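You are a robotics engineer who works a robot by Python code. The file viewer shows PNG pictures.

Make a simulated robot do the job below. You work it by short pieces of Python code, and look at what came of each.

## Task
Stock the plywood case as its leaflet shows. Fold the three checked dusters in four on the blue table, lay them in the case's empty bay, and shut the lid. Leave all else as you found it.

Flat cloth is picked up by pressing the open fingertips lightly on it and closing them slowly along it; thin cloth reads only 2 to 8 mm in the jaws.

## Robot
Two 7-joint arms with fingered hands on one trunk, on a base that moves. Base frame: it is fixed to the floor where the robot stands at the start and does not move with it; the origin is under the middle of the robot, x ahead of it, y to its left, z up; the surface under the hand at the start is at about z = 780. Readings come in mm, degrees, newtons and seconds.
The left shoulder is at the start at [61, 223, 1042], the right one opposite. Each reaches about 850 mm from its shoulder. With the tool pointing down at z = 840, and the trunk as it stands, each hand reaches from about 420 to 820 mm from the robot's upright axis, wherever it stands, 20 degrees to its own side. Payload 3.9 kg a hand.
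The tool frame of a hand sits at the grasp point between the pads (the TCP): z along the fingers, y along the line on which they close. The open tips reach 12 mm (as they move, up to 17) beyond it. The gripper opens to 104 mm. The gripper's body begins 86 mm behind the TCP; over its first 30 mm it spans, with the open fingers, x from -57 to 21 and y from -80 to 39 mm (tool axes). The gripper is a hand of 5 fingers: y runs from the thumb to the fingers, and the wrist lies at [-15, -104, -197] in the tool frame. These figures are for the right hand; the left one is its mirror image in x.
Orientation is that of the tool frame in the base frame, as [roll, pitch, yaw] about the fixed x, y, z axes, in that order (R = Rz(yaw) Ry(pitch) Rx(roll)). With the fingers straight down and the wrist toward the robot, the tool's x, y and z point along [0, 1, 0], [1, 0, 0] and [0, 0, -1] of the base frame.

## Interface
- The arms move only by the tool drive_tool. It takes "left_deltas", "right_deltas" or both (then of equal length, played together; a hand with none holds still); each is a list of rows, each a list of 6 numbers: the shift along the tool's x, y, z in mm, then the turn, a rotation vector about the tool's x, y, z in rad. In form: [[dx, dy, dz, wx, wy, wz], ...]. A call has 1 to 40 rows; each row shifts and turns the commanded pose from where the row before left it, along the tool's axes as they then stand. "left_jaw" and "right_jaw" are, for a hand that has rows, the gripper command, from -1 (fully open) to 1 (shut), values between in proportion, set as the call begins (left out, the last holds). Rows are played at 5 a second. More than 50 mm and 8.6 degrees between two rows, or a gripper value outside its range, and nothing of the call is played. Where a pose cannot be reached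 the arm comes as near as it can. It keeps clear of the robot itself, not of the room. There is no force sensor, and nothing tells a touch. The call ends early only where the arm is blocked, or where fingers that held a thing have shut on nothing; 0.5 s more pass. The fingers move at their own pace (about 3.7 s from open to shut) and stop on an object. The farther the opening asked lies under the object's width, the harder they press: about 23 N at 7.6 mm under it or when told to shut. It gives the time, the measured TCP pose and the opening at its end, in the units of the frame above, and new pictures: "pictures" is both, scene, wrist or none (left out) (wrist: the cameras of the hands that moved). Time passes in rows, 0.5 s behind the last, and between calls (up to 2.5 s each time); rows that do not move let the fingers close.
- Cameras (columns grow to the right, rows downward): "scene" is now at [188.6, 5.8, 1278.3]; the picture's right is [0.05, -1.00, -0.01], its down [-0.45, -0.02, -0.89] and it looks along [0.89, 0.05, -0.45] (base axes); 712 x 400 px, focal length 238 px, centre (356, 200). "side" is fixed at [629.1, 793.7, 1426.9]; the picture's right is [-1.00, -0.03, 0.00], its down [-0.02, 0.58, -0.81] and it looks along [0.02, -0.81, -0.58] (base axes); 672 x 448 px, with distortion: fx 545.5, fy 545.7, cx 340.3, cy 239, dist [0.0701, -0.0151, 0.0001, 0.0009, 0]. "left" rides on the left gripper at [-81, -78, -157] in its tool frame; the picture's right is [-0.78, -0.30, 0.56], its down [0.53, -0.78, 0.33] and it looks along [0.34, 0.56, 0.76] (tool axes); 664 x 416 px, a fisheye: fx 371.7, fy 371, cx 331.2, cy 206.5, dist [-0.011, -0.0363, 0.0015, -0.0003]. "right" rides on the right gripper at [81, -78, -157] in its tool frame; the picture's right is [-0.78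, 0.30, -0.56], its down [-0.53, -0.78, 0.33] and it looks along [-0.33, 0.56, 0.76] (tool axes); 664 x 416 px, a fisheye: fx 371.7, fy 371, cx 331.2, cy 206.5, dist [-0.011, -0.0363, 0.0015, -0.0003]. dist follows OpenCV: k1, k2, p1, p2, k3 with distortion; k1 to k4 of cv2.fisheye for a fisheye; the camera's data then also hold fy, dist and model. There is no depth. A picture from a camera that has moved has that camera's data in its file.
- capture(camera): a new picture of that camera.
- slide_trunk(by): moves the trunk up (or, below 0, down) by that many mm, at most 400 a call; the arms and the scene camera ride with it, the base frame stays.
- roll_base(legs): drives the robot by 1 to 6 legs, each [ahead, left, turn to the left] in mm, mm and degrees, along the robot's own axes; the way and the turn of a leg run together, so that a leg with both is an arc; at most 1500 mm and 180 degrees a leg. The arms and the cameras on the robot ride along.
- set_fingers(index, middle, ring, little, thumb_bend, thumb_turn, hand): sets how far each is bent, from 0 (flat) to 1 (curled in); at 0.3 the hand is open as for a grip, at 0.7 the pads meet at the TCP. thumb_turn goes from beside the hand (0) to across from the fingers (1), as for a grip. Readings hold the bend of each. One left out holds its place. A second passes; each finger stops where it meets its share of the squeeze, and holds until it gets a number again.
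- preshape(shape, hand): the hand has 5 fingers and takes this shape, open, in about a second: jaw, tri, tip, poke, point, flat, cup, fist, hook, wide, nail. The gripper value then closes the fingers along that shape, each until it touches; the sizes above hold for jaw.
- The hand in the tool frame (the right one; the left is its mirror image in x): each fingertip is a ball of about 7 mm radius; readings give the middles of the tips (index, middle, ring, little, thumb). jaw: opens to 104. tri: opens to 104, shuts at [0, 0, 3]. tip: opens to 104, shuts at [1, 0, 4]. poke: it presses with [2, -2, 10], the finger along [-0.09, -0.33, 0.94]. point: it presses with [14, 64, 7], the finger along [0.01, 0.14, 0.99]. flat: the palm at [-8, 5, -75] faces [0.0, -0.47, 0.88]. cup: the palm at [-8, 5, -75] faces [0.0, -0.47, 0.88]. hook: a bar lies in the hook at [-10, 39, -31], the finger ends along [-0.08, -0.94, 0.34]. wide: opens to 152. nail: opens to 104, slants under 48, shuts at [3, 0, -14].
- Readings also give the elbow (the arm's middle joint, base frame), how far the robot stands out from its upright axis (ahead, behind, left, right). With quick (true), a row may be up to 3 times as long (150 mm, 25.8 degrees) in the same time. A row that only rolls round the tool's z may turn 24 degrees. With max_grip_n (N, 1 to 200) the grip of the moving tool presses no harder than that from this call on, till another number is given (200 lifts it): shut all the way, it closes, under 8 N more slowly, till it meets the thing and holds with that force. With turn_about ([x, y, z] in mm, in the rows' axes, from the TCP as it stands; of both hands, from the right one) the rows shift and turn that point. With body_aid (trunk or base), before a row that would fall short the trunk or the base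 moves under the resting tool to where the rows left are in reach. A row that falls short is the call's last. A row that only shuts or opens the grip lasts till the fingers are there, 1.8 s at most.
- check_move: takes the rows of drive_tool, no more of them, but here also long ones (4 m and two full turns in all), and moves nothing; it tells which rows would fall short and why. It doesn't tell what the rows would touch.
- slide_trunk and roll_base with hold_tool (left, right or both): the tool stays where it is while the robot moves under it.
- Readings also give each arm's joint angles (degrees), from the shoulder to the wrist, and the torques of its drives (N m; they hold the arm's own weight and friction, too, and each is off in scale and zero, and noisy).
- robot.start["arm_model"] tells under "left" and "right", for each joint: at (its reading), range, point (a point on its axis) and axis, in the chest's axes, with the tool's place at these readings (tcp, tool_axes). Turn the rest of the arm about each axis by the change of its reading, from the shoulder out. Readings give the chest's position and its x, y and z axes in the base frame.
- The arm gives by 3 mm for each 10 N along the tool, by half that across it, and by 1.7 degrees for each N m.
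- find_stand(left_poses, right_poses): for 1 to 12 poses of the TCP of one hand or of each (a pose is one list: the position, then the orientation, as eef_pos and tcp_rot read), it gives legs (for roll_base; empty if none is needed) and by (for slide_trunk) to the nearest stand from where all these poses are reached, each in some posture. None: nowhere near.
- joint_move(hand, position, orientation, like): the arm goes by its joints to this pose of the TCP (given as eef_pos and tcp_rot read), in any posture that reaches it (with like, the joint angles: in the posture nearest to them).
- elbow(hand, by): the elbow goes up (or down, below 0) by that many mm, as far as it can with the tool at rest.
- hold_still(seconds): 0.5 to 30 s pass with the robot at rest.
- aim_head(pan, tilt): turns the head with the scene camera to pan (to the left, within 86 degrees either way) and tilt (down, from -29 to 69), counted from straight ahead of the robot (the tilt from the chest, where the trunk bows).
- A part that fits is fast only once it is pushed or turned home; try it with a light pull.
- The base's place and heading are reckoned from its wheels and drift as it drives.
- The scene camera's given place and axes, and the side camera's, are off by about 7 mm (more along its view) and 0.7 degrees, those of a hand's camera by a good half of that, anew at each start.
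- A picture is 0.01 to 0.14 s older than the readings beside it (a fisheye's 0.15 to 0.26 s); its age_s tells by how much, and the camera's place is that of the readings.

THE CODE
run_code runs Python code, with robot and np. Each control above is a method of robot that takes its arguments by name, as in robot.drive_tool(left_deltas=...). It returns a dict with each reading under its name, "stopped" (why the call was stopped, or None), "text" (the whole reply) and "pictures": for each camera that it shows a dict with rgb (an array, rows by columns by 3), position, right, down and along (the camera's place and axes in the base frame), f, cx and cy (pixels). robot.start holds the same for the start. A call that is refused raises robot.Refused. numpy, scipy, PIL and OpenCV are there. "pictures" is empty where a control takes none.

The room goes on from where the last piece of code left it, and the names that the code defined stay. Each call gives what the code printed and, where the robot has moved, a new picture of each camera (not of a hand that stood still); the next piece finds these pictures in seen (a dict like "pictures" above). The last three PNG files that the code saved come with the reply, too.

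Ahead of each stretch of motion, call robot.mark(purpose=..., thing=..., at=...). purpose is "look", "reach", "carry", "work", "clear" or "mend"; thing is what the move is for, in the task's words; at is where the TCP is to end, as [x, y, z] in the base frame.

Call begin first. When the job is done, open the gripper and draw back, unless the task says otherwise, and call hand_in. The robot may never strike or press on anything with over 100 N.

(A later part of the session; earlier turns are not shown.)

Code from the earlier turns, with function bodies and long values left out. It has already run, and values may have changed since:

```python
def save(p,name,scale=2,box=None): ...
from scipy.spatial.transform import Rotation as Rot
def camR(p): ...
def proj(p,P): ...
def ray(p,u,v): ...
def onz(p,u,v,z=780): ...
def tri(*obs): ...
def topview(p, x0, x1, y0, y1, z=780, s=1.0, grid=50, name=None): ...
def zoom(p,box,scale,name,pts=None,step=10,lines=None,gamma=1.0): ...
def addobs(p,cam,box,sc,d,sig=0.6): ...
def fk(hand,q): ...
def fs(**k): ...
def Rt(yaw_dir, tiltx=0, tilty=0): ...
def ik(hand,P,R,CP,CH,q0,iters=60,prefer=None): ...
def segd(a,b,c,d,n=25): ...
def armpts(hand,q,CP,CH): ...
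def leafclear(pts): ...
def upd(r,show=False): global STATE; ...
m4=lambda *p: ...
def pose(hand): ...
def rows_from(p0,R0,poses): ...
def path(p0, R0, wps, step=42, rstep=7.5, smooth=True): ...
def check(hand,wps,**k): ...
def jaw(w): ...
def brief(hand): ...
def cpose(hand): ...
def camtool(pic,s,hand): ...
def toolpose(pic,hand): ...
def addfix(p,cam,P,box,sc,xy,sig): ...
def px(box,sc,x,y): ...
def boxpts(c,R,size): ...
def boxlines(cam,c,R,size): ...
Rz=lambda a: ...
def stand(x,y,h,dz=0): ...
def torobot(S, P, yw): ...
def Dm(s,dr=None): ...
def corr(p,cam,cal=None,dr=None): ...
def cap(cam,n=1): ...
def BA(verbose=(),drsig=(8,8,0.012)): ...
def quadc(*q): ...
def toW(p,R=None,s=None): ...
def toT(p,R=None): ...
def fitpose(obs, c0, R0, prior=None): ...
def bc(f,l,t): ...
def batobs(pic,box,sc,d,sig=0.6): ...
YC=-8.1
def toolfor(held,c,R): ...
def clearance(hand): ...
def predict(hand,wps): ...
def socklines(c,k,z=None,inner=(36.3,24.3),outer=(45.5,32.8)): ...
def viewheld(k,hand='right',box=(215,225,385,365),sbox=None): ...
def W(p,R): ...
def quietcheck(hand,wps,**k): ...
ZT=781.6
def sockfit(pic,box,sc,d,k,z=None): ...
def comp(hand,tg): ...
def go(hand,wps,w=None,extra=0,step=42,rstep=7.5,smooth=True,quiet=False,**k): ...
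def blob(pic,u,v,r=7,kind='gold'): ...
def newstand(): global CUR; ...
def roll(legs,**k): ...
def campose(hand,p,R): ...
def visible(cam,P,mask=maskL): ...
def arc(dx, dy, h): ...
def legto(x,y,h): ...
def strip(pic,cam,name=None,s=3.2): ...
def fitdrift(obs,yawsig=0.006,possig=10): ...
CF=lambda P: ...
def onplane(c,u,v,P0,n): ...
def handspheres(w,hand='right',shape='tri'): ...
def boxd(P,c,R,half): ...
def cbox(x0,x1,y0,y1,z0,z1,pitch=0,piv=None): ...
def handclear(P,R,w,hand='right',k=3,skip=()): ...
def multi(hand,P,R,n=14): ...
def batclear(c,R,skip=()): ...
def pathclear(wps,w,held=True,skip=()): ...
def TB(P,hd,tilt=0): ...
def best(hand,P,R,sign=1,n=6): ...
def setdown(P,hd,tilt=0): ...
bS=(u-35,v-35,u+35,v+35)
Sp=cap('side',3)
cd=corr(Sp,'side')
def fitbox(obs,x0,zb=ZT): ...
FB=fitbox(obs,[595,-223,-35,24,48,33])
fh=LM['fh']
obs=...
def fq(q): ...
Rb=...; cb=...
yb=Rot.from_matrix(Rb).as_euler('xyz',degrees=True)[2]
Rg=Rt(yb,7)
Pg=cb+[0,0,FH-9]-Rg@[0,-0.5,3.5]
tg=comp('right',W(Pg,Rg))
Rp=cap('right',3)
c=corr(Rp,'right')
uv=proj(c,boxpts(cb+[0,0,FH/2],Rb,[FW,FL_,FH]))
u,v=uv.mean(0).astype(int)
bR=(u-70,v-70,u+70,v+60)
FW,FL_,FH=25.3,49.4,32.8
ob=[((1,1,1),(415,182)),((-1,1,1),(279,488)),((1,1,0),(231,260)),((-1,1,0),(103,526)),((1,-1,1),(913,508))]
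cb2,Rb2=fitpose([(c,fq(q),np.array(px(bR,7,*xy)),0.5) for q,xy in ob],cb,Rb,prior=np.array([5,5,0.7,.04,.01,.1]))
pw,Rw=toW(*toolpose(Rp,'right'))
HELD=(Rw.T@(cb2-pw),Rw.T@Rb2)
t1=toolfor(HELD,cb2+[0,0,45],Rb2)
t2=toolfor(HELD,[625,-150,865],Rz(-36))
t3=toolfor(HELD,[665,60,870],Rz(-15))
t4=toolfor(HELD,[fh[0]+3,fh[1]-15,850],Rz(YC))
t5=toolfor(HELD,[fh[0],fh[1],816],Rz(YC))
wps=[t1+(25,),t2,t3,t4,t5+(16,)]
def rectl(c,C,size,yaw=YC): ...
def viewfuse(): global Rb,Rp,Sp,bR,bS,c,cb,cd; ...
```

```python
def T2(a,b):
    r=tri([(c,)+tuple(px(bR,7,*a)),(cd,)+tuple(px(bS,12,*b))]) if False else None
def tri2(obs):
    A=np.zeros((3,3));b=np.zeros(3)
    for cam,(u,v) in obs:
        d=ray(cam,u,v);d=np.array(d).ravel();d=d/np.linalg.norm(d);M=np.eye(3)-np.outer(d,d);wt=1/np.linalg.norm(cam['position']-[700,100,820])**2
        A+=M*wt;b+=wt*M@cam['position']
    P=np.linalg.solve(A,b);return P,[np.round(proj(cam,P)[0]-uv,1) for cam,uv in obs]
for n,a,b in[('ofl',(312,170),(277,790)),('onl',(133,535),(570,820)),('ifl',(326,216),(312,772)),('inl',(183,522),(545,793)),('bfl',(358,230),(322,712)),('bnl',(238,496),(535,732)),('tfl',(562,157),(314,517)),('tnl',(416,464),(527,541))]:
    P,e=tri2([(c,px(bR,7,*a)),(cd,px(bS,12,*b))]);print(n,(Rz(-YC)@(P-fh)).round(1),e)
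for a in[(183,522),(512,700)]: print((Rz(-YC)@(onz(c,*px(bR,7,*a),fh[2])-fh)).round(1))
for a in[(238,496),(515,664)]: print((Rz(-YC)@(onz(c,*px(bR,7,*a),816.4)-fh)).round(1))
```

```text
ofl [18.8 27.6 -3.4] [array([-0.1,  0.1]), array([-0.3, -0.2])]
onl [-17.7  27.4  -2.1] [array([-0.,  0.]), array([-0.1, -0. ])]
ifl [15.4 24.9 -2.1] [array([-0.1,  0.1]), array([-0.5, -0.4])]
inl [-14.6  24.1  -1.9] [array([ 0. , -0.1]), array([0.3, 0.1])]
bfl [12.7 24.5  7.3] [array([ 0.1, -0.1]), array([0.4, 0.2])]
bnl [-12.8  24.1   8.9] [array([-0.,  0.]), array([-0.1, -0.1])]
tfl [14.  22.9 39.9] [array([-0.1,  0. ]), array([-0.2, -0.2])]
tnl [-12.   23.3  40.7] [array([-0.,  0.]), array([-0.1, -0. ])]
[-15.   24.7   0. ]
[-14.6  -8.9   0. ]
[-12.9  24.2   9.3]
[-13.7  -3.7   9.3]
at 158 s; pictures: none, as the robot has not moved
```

```python
tc=cb+Rz(YC)@[0.3,-2.1,0]
ta=comp('right',toolfor(HELD,[tc[0],tc[1],810],Rz(YC)));tb=comp('right',toolfor(HELD,[tc[0],tc[1],800.5],Rz(YC)))
go('right',[ta+(6.5,),tb+(5,)],extra=1)
viewfuse()
```

```text
right t 159.4 W [665.4 226.4 829.5] [-175.1, -0.1, 80.5] w 23.2 rows 4 err [-0.6  0.5  1.4] [-0.1 -0.1  0. ] q [  73   -4 -100   65 -136   78  -80]
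bottom at [663.9 225.6 801.7] [-0.2 -0.3 -8.1]
at 159 s; pictures: scene, right, side, a.png, b.png
```

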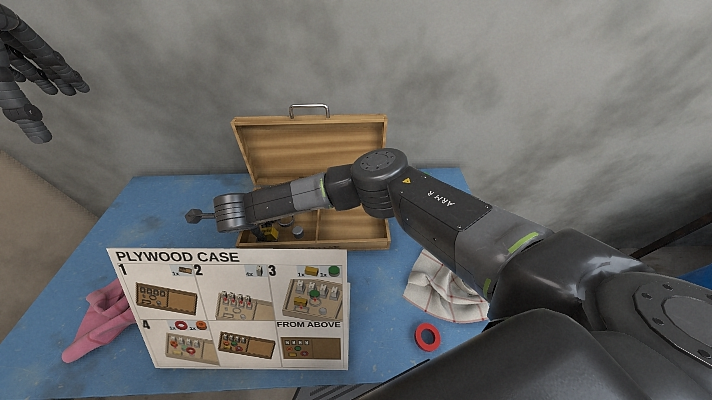

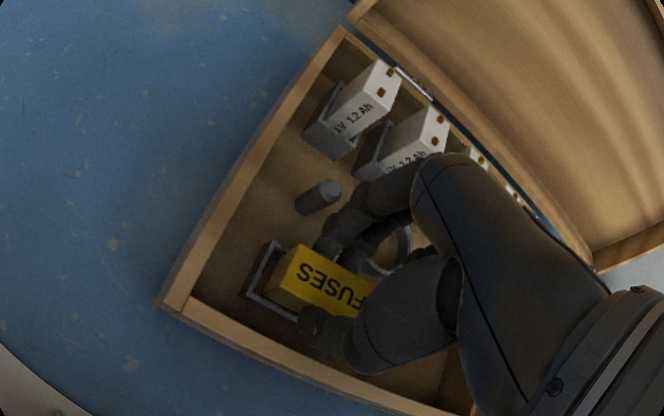

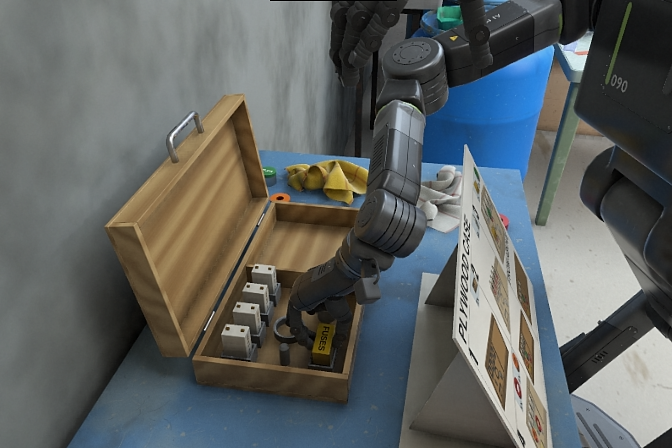

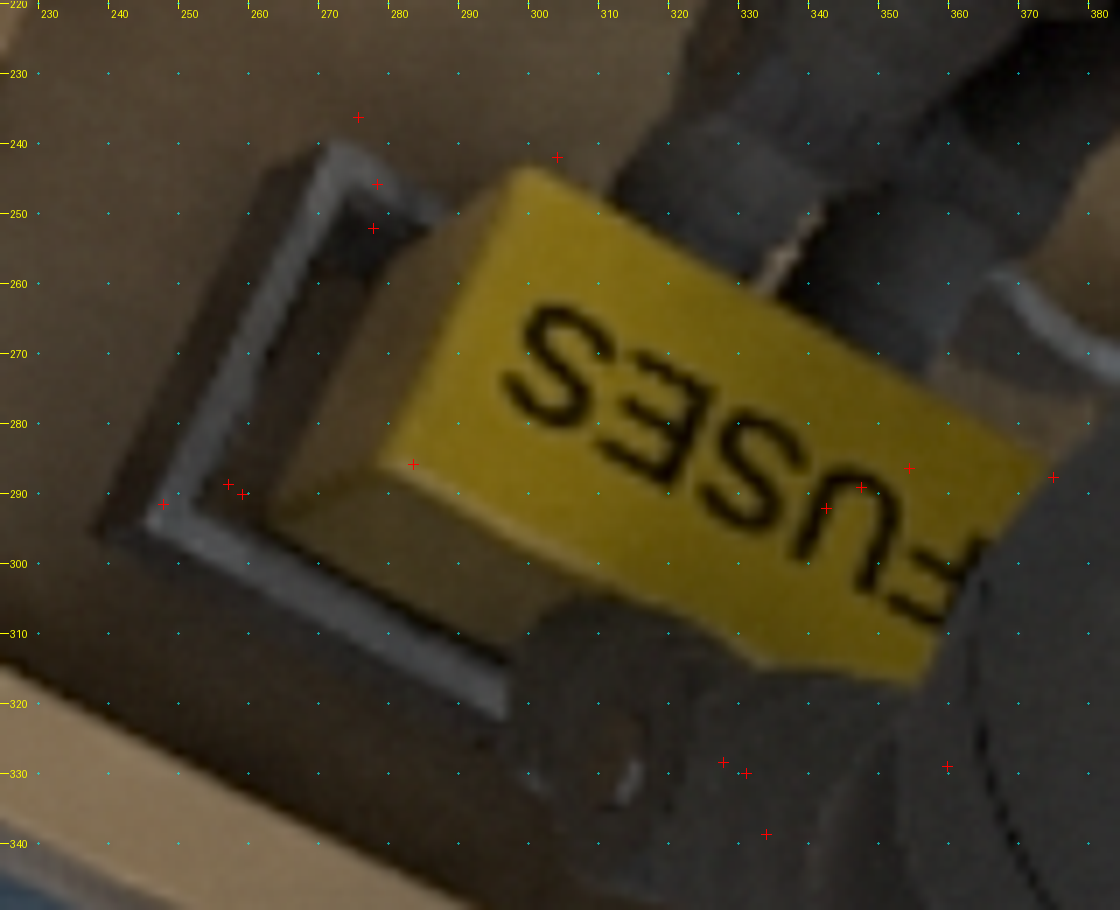

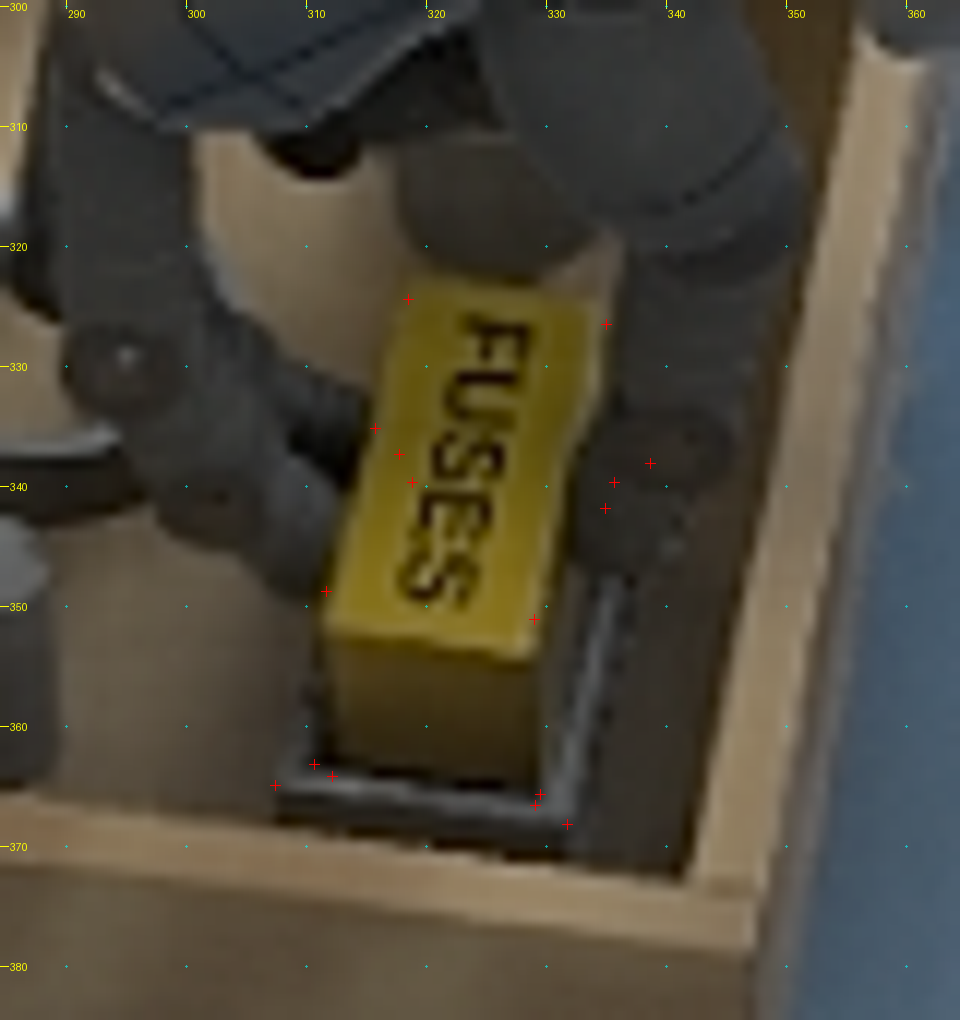

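```python
upd(robot.hold_still(seconds=0.5));viewfuse()
Sc=cap('scene',3);zoom(Sc,(240,205,300,255),14,'c.png',gamma=0.6)
```

```text
bottom at [663.8 225.7 802. ] [-0.2 -0.3 -8.1]
at 160 s; pictures: scene, side, a.png, b.png, c.png
```

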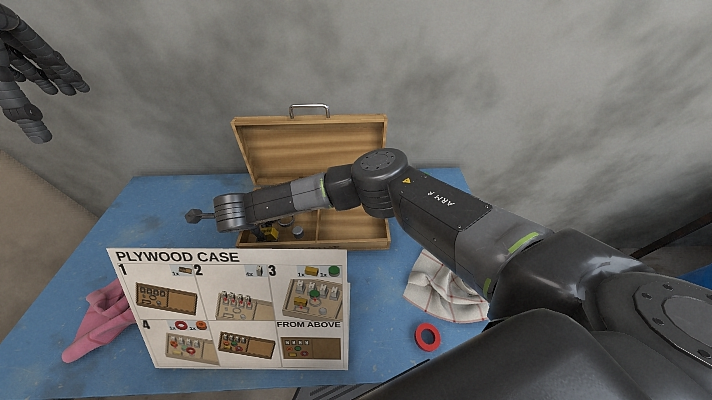

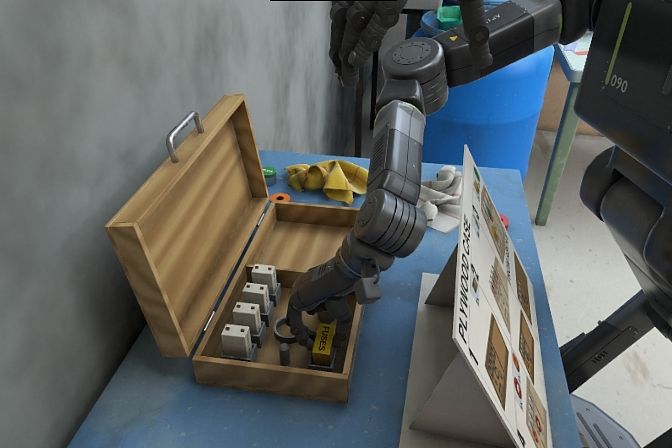

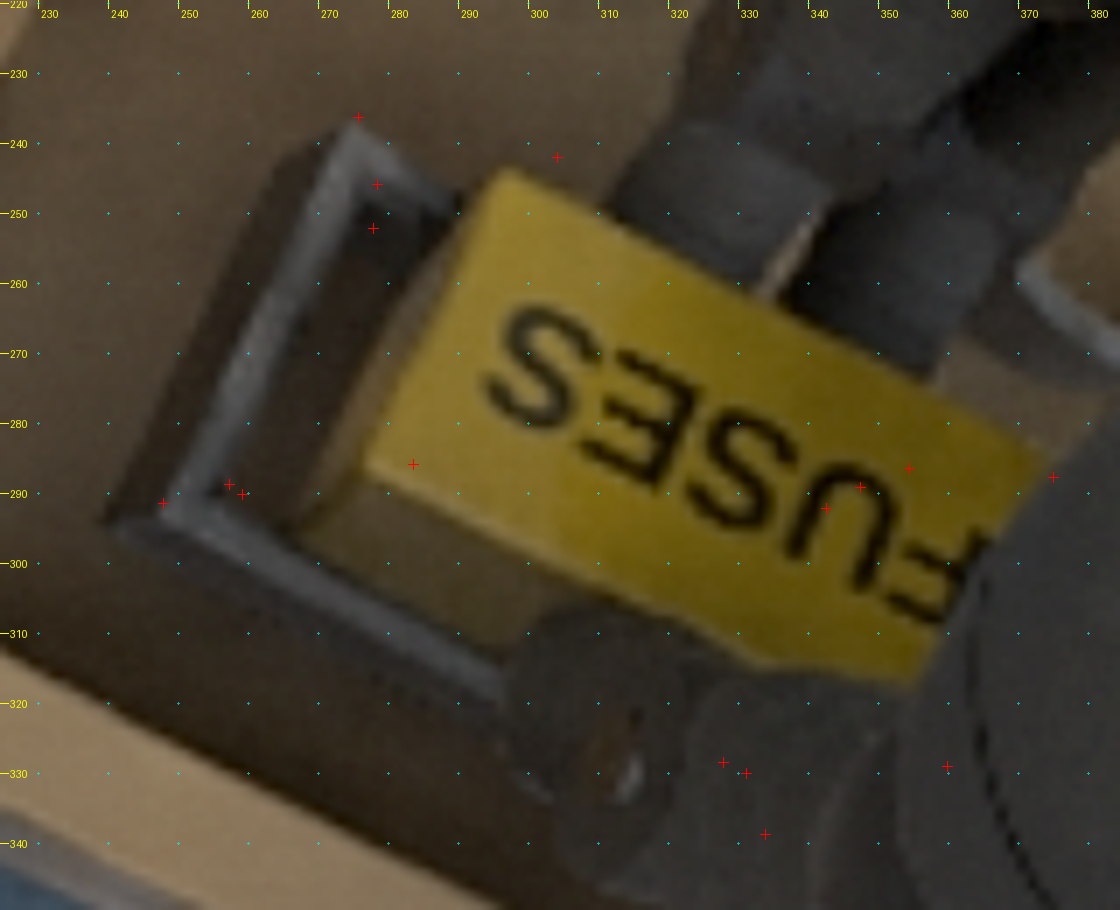

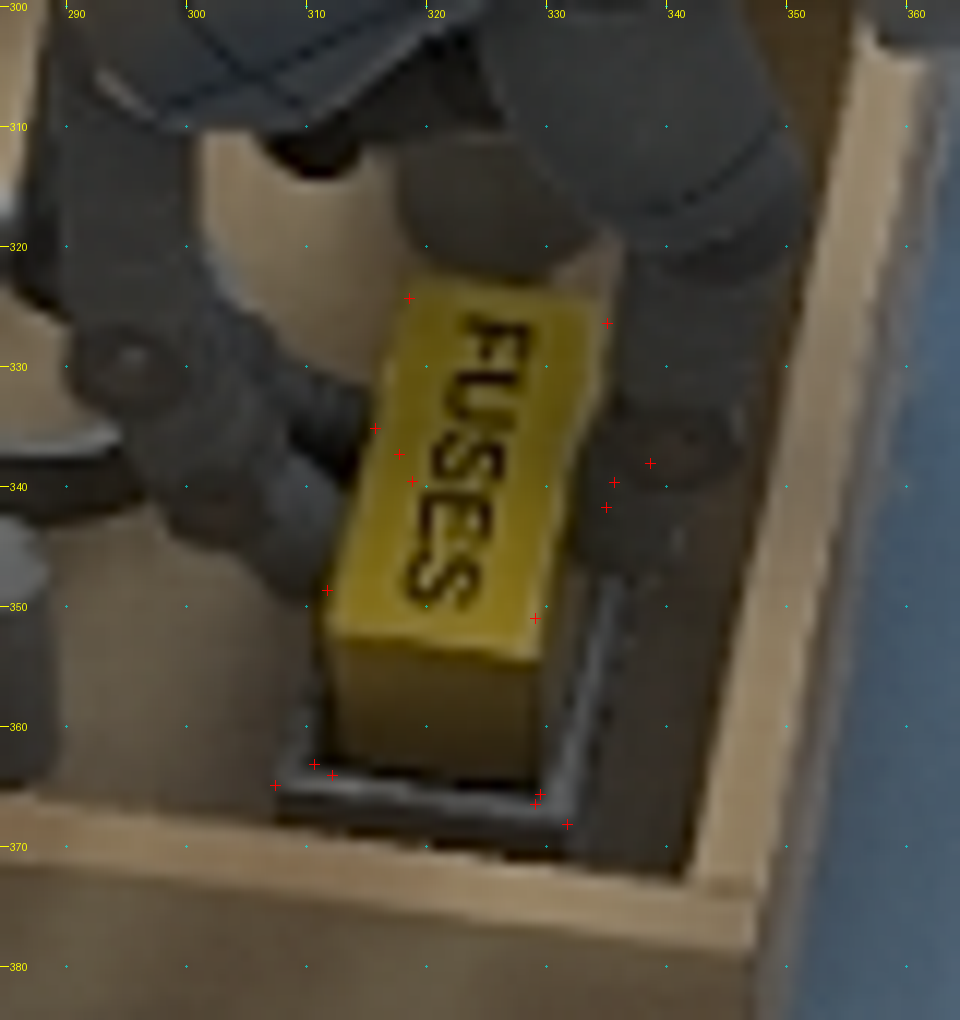

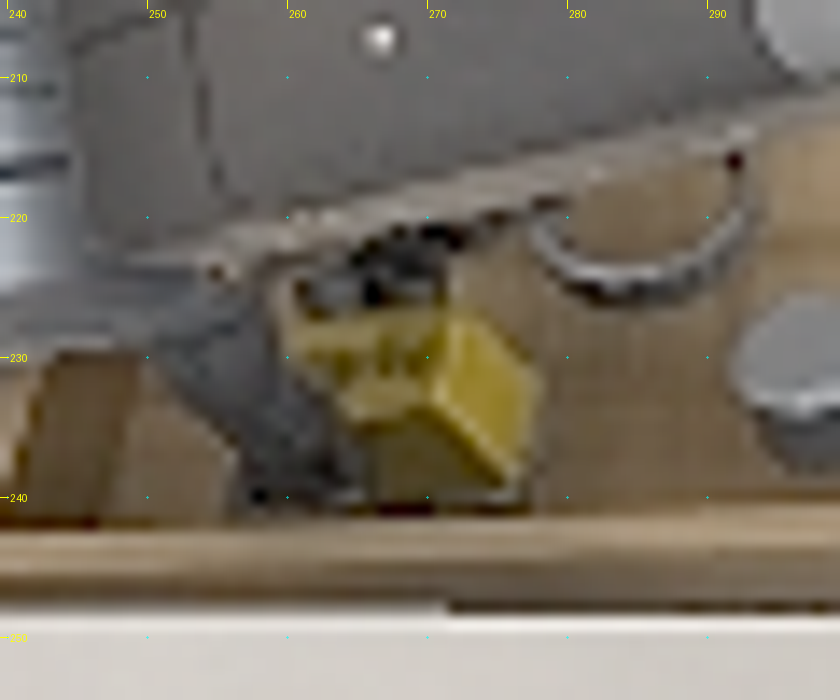

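```python
cs=corr(Sc,'scene')
ob=[(c,(1,1,1),px(bR,7,506,164),.5),(c,(-1,1,1),px(bR,7,361,463),.5),(c,(1,-1,1),px(bR,7,1050,452),1.),(c,(-1,1,0),px(bR,7,296,533),1.),
 (cd,(1,1,1),px(bS,12,323,632),.7),(cd,(-1,1,1),px(bS,12,537,660),.7),(cd,(1,-1,1),px(bS,12,405,277),.7)]
cb3,Rb3=fitpose([(cc,fq(q),np.array(uv),s) for cc,q,uv,s in ob],cb,Rb,prior=np.array([5,8,5,.5,.05,.05]));print((Rz(-YC)@(cb3-fh)).round(1),Rot.from_matrix(Rz(-YC)@Rb3).as_euler('xyz',degrees=True).round(1))
for q in[(0,1,0),(0,-1,0)]: print(q,(Rz(-YC)@(cb3+Rb3@fq(q)-fh)).round(1))
for n,a,b in[('ofl',(352,120),(277,790)),('onl',(160,515),(570,820)),('ifl',(366,178),(312,772)),('inl',(207,497),(545,793))]:
    P,e=tri2([(c,px(bR,7,*a)),(cd,px(bS,12,*b))]);print(n,(Rz(-YC)@(P-fh)).round(1),e,(Rz(-YC)@(onz(c,*px(bR,7,*a),805)-fh)).round(1),(Rz(-YC)@(onz(cd,*px(bS,12,*b),805)-fh)).round(1))
for uv in[(316.4,335.2),(318,338.4),(307.5,364.9),(311.6,364.1)]: print((Rz(-YC)@(onz(cd,*uv,805)-fh)).round(1))
```

```text
fit rms 0.82 sd [0.7 0.7 1. ] [0.9 1.  0.5]
[ 0.7 -7.7 -5.8] [-13.6  -1.1   0.2]
(0, 1, 0) [  0.7  16.3 -11.7]
(0, -1, 0) [  0.7 -31.8  -0. ]
ofl [17.8 30.2 -0.6] [array([-0.,  0.]), array([-0., -0.])] [18.4 29.8 -2.1] [18.1 28.9 -2.1]
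onl [-19.   30.1   0.7] [array([ 0.1, -0.1]), array([0.4, 0.2])] [-18.4  29.3  -2.1] [-17.9  27.5  -2.1]
ifl [14.1 27.  -0.3] [array([ 0., -0.]), array([0., 0.])] [14.8 26.5 -2.1] [14.5 25.4 -2.1]
inl [-16.1  27.6   1.8] [array([ 0.1, -0.2]), array([0.8, 0.4])] [-15.3  26.5  -2.1] [-14.1  23.8  -2.1]
[ 17.5 -32.2  -2.1]
[ 13.7 -26.   -2.1]
[18.4 28.1 -2.1]
[12.8 25.7 -2.1]
at 160 s; pictures: none, as the robot has not moved
```

```python
pw,Rw=toW(*toolpose(Rp,'right'));HELD=(Rw.T@(cb3-pw),Rw.T@Rb3)
tc=fh+Rz(YC)@[-0.2,0.1,0]
ta=toolfor(HELD,[tc[0],tc[1],811],Rz(YC))
print(quietcheck('right',[ta+(5,)]),handclear(*toW(*ta),23),handclear(*toW(*toolfor(HELD,[tc[0],tc[1],793],Rz(YC))),30))
robot.mark(purpose='mend',thing='fuse box',at=toW(ta[0]).tolist())
go('right',[ta+(5,)],rstep=5,extra=3)
viewfuse()
```

```text
every row is in reach [('front', 9.1), ('pin', 19.0), ('floor', 32.2)] [('front', -0.7), ('pin', 6.3), ('floor', 13.8)]
right t 161.2 W [664.7 227.  840.7] [-174.0, -13.4, 80.3] w 21.6 rows 6 err [-0.7 -0.4  0.2] [ 0.2 -0.3 -0.1] q [  70    6  -96   77 -142   71  -73]
bottom at [663.4 226.9 811.3] [-0.3  0.1 -8. ]
at 161 s; pictures: scene, right, side, a.png, b.png
```

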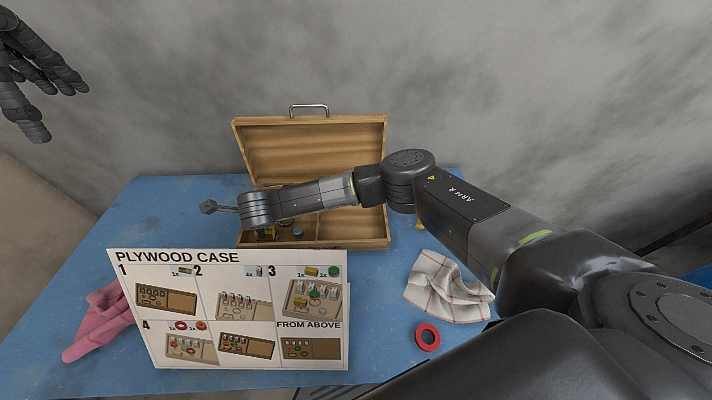

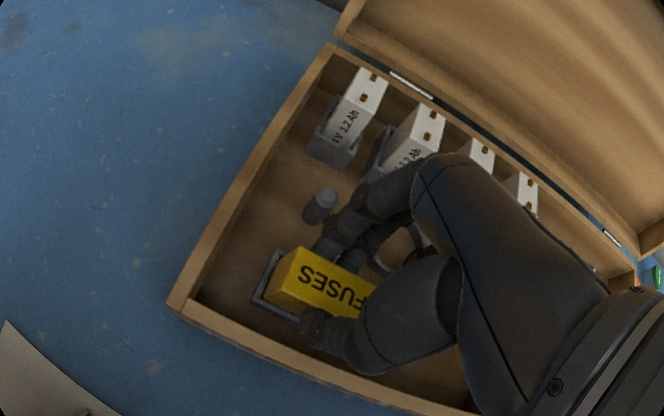

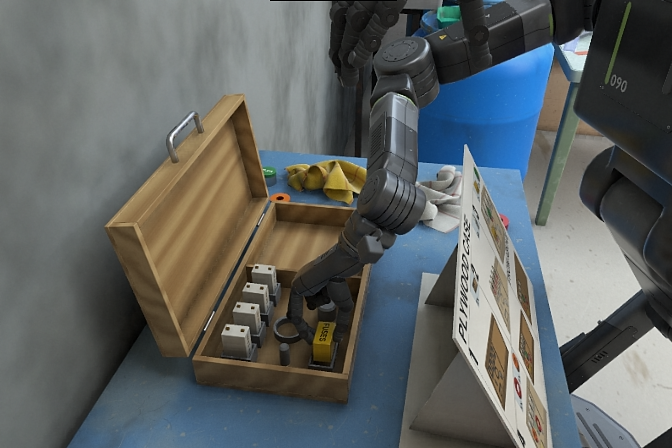

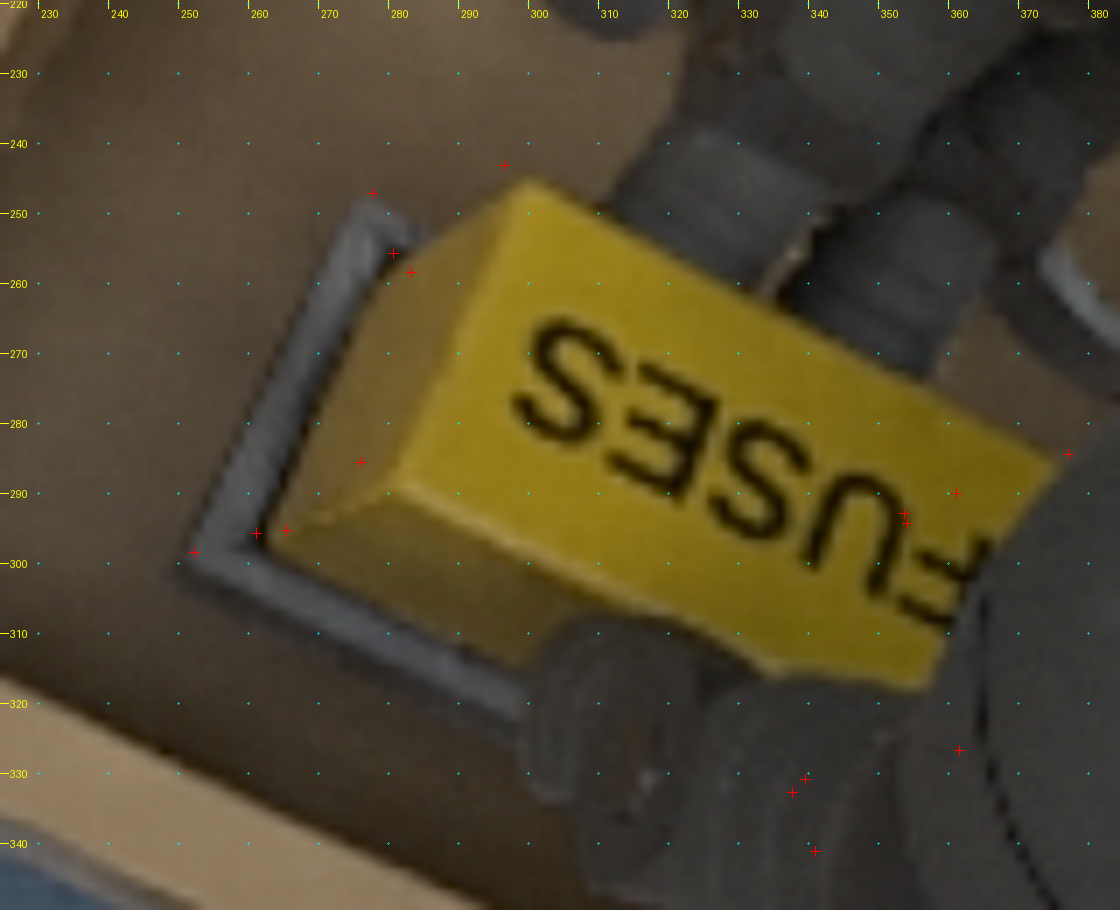

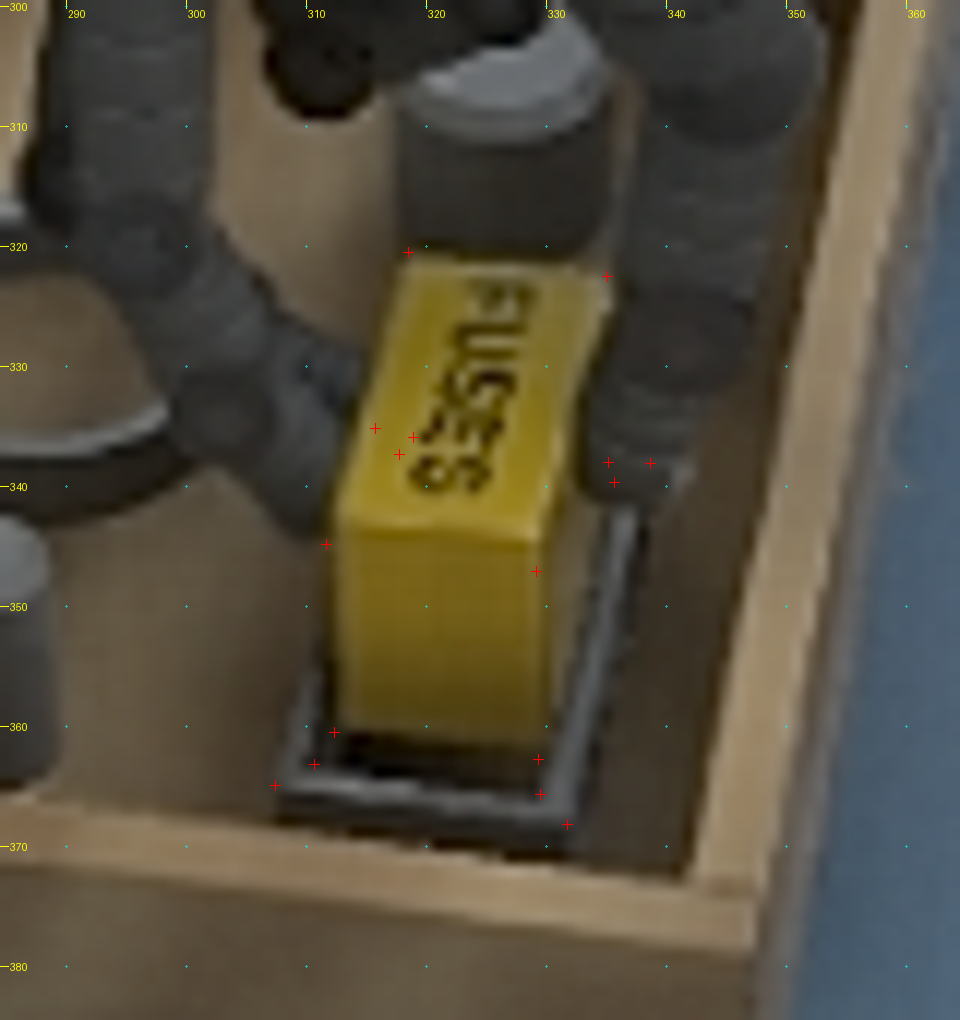

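```python
ob=[(c,(1,1,1),px(bR,7,526,178),.5),(c,(-1,1,1),px(bR,7,394,484),.5),(c,(1,-1,1),px(bR,7,1062,463),1.),(c,(-1,1,0),px(bR,7,264,540),.7),(c,(1,1,0),px(bR,7,394,272),1.),
 (cd,(1,1,1),px(bS,12,333,518),.7),(cd,(-1,1,1),px(bS,12,541,541),.7),(cd,(1,-1,1),px(bS,12,403,255),.7),(cd,(1,1,0),px(bS,12,338,730),.7),(cd,(-1,1,0),px(bS,12,548,748),.7)]
cb3,Rb3=fitpose([(cc,fq(q),np.array(uv),s) for cc,q,uv,s in ob],cb,Rb,prior=np.array([5,8,5,.5,.05,.05]));print((Rz(-YC)@(cb3-fh)).round(1),Rot.from_matrix(Rz(-YC)@Rb3).as_euler('xyz',degrees=True).round(1))
for q in[(0,1,0),(0,-1,0)]: print(q,(Rz(-YC)@(cb3+Rb3@fq(q)-fh)).round(1))
for n,a,b in[('ofl',(362,197),(277,790)),('onl',(186,565),(570,820)),('inl',(241,544),(545,793))]:
    P,e=tri2([(c,px(bR,7,*a)),(cd,px(bS,12,*b))]);print(n,(Rz(-YC)@(P-fh)).round(1),e,(Rz(-YC)@(onz(c,*px(bR,7,*a),805.5)-fh)).round(1))
```

```text
fit rms 0.53 sd [0.4 0.4 0.7] [0.6 0.6 0.5]
[-1.9  1.4  4.4] [6.1 1.2 1.8]
(0, 1, 0) [-2.6 25.9  7.1]
(0, -1, 0) [ -1.2 -23.2   1.8]
ofl [17.3 30.7 -0.2] [array([ 0., -0.]), array([0.2, 0.1])] [17.8 30.6 -1.6]
onl [-19.3  30.2   0.9] [array([ 0.1, -0.1]), array([0.7, 0.2])] [-19.   30.   -1.6]
inl [-15.6  26.9   1.2] [array([ 0.1, -0.1]), array([0.6, 0.2])] [-15.2  26.7  -1.6]
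at 161 s; pictures: none, as the robot has not moved
```

```python
pw,Rw=toW(*toolpose(Rp,'right'));HELD=(Rw.T@(cb3-pw),Rw.T@Rb3)
tc=fh+Rz(YC)@[-0.6,0.3,0]
ta=comp('right',toolfor(HELD,[tc[0],tc[1],809],Rz(YC)))
go('right',[ta+(5,)],rstep=4,extra=3)
viewfuse()
```

```text
right t 162.3 W [665.9 228.3 838.7] [-175.7, -7.4, 78.6] w 21.6 rows 5 err [-0.6 -1.   0.6] [-0.1 -0.2  0. ] q [  71    1  -97   72 -141   76  -74]
bottom at [664.2 227.2 809.6] [ 0.1 -0.2 -8.3]
at 162 s; pictures: scene, right, side, a.png, b.png
```

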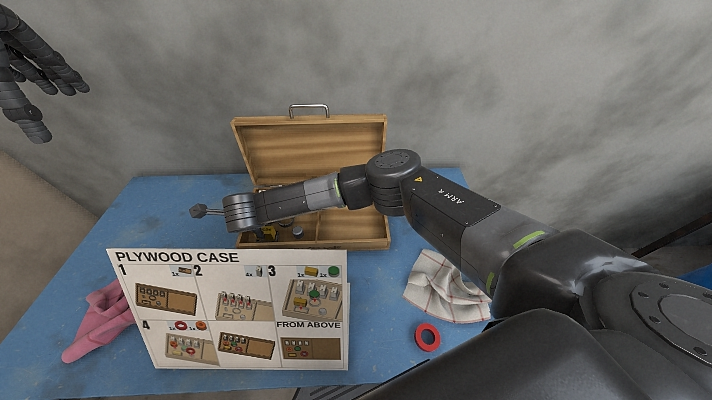

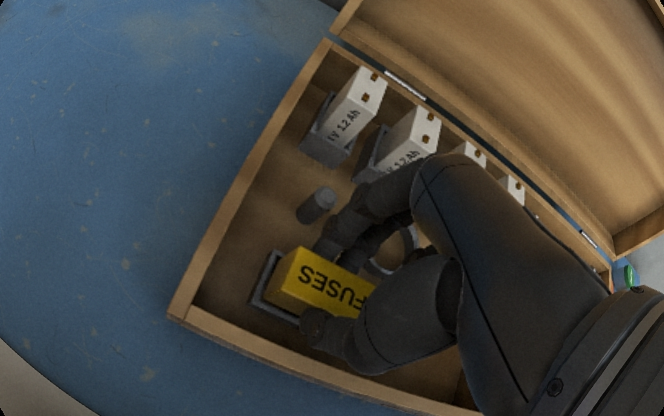

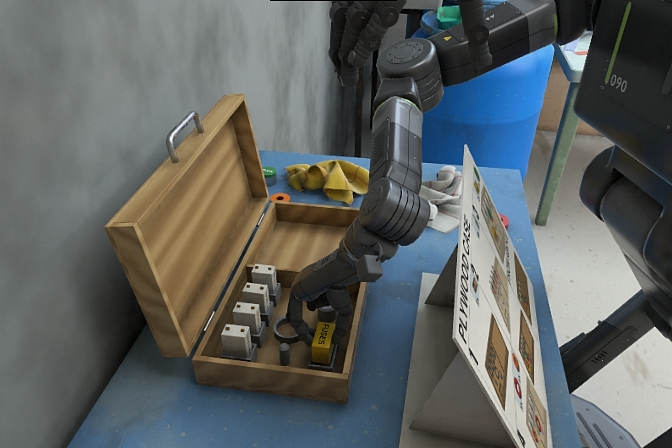

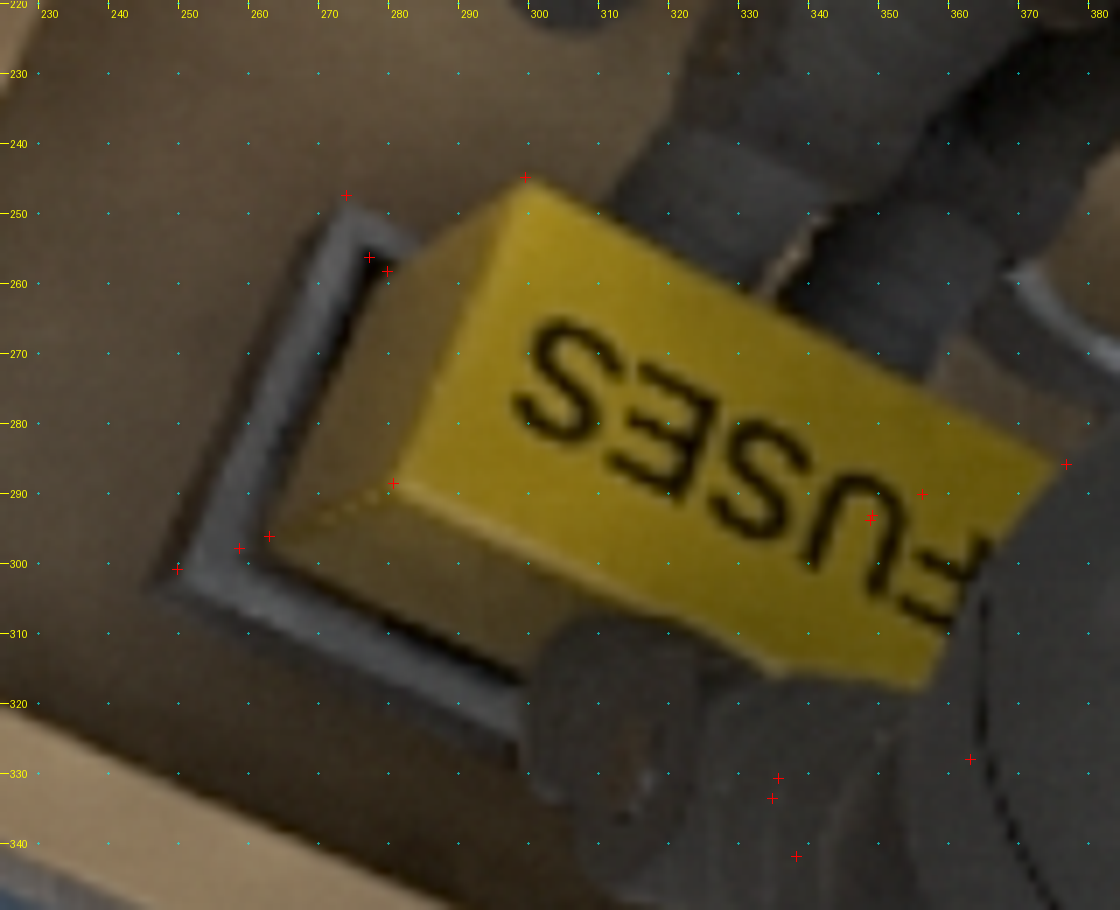

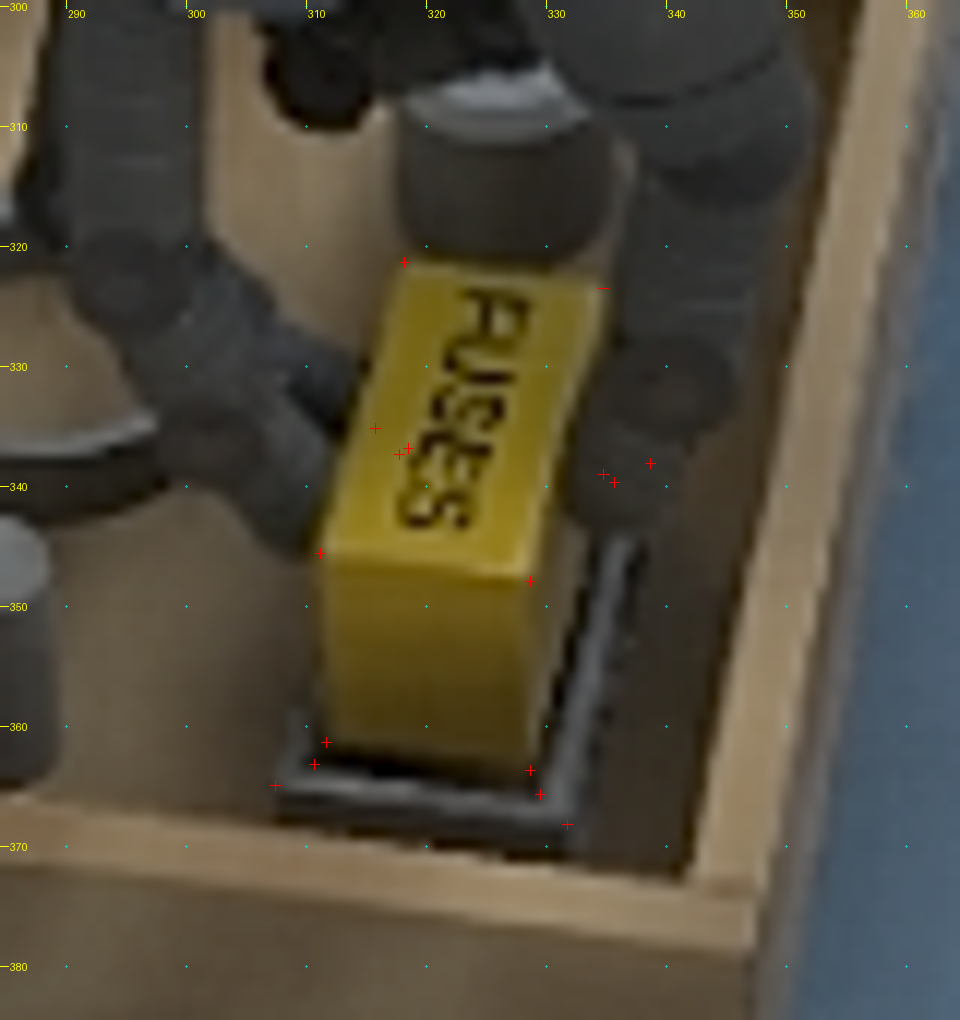

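```python
robot.mark(purpose='carry',thing='fuse box',at=(toW(pose('right')[0])-[0,0,16]).tolist())
pc,Rc=cpose('right')
go('right',[(pc+[-0.3,0.2,-9],Rc,4.5)],extra=2)
viewfuse()
```

```text
right t 163.5 W [665.3 228.7 828.8] [-175.7, -7.5, 78.6] w 21.6 rows 5 err [-0.9 -0.8 -0.3] [-0.1 -0.1  0. ] q [  70    0  -98   71 -142   75  -74]
bottom at [663.5 227.7 799.6] [ 0.1 -0.3 -8.3]
at 164 s; pictures: scene, right, side, a.png, b.png
```

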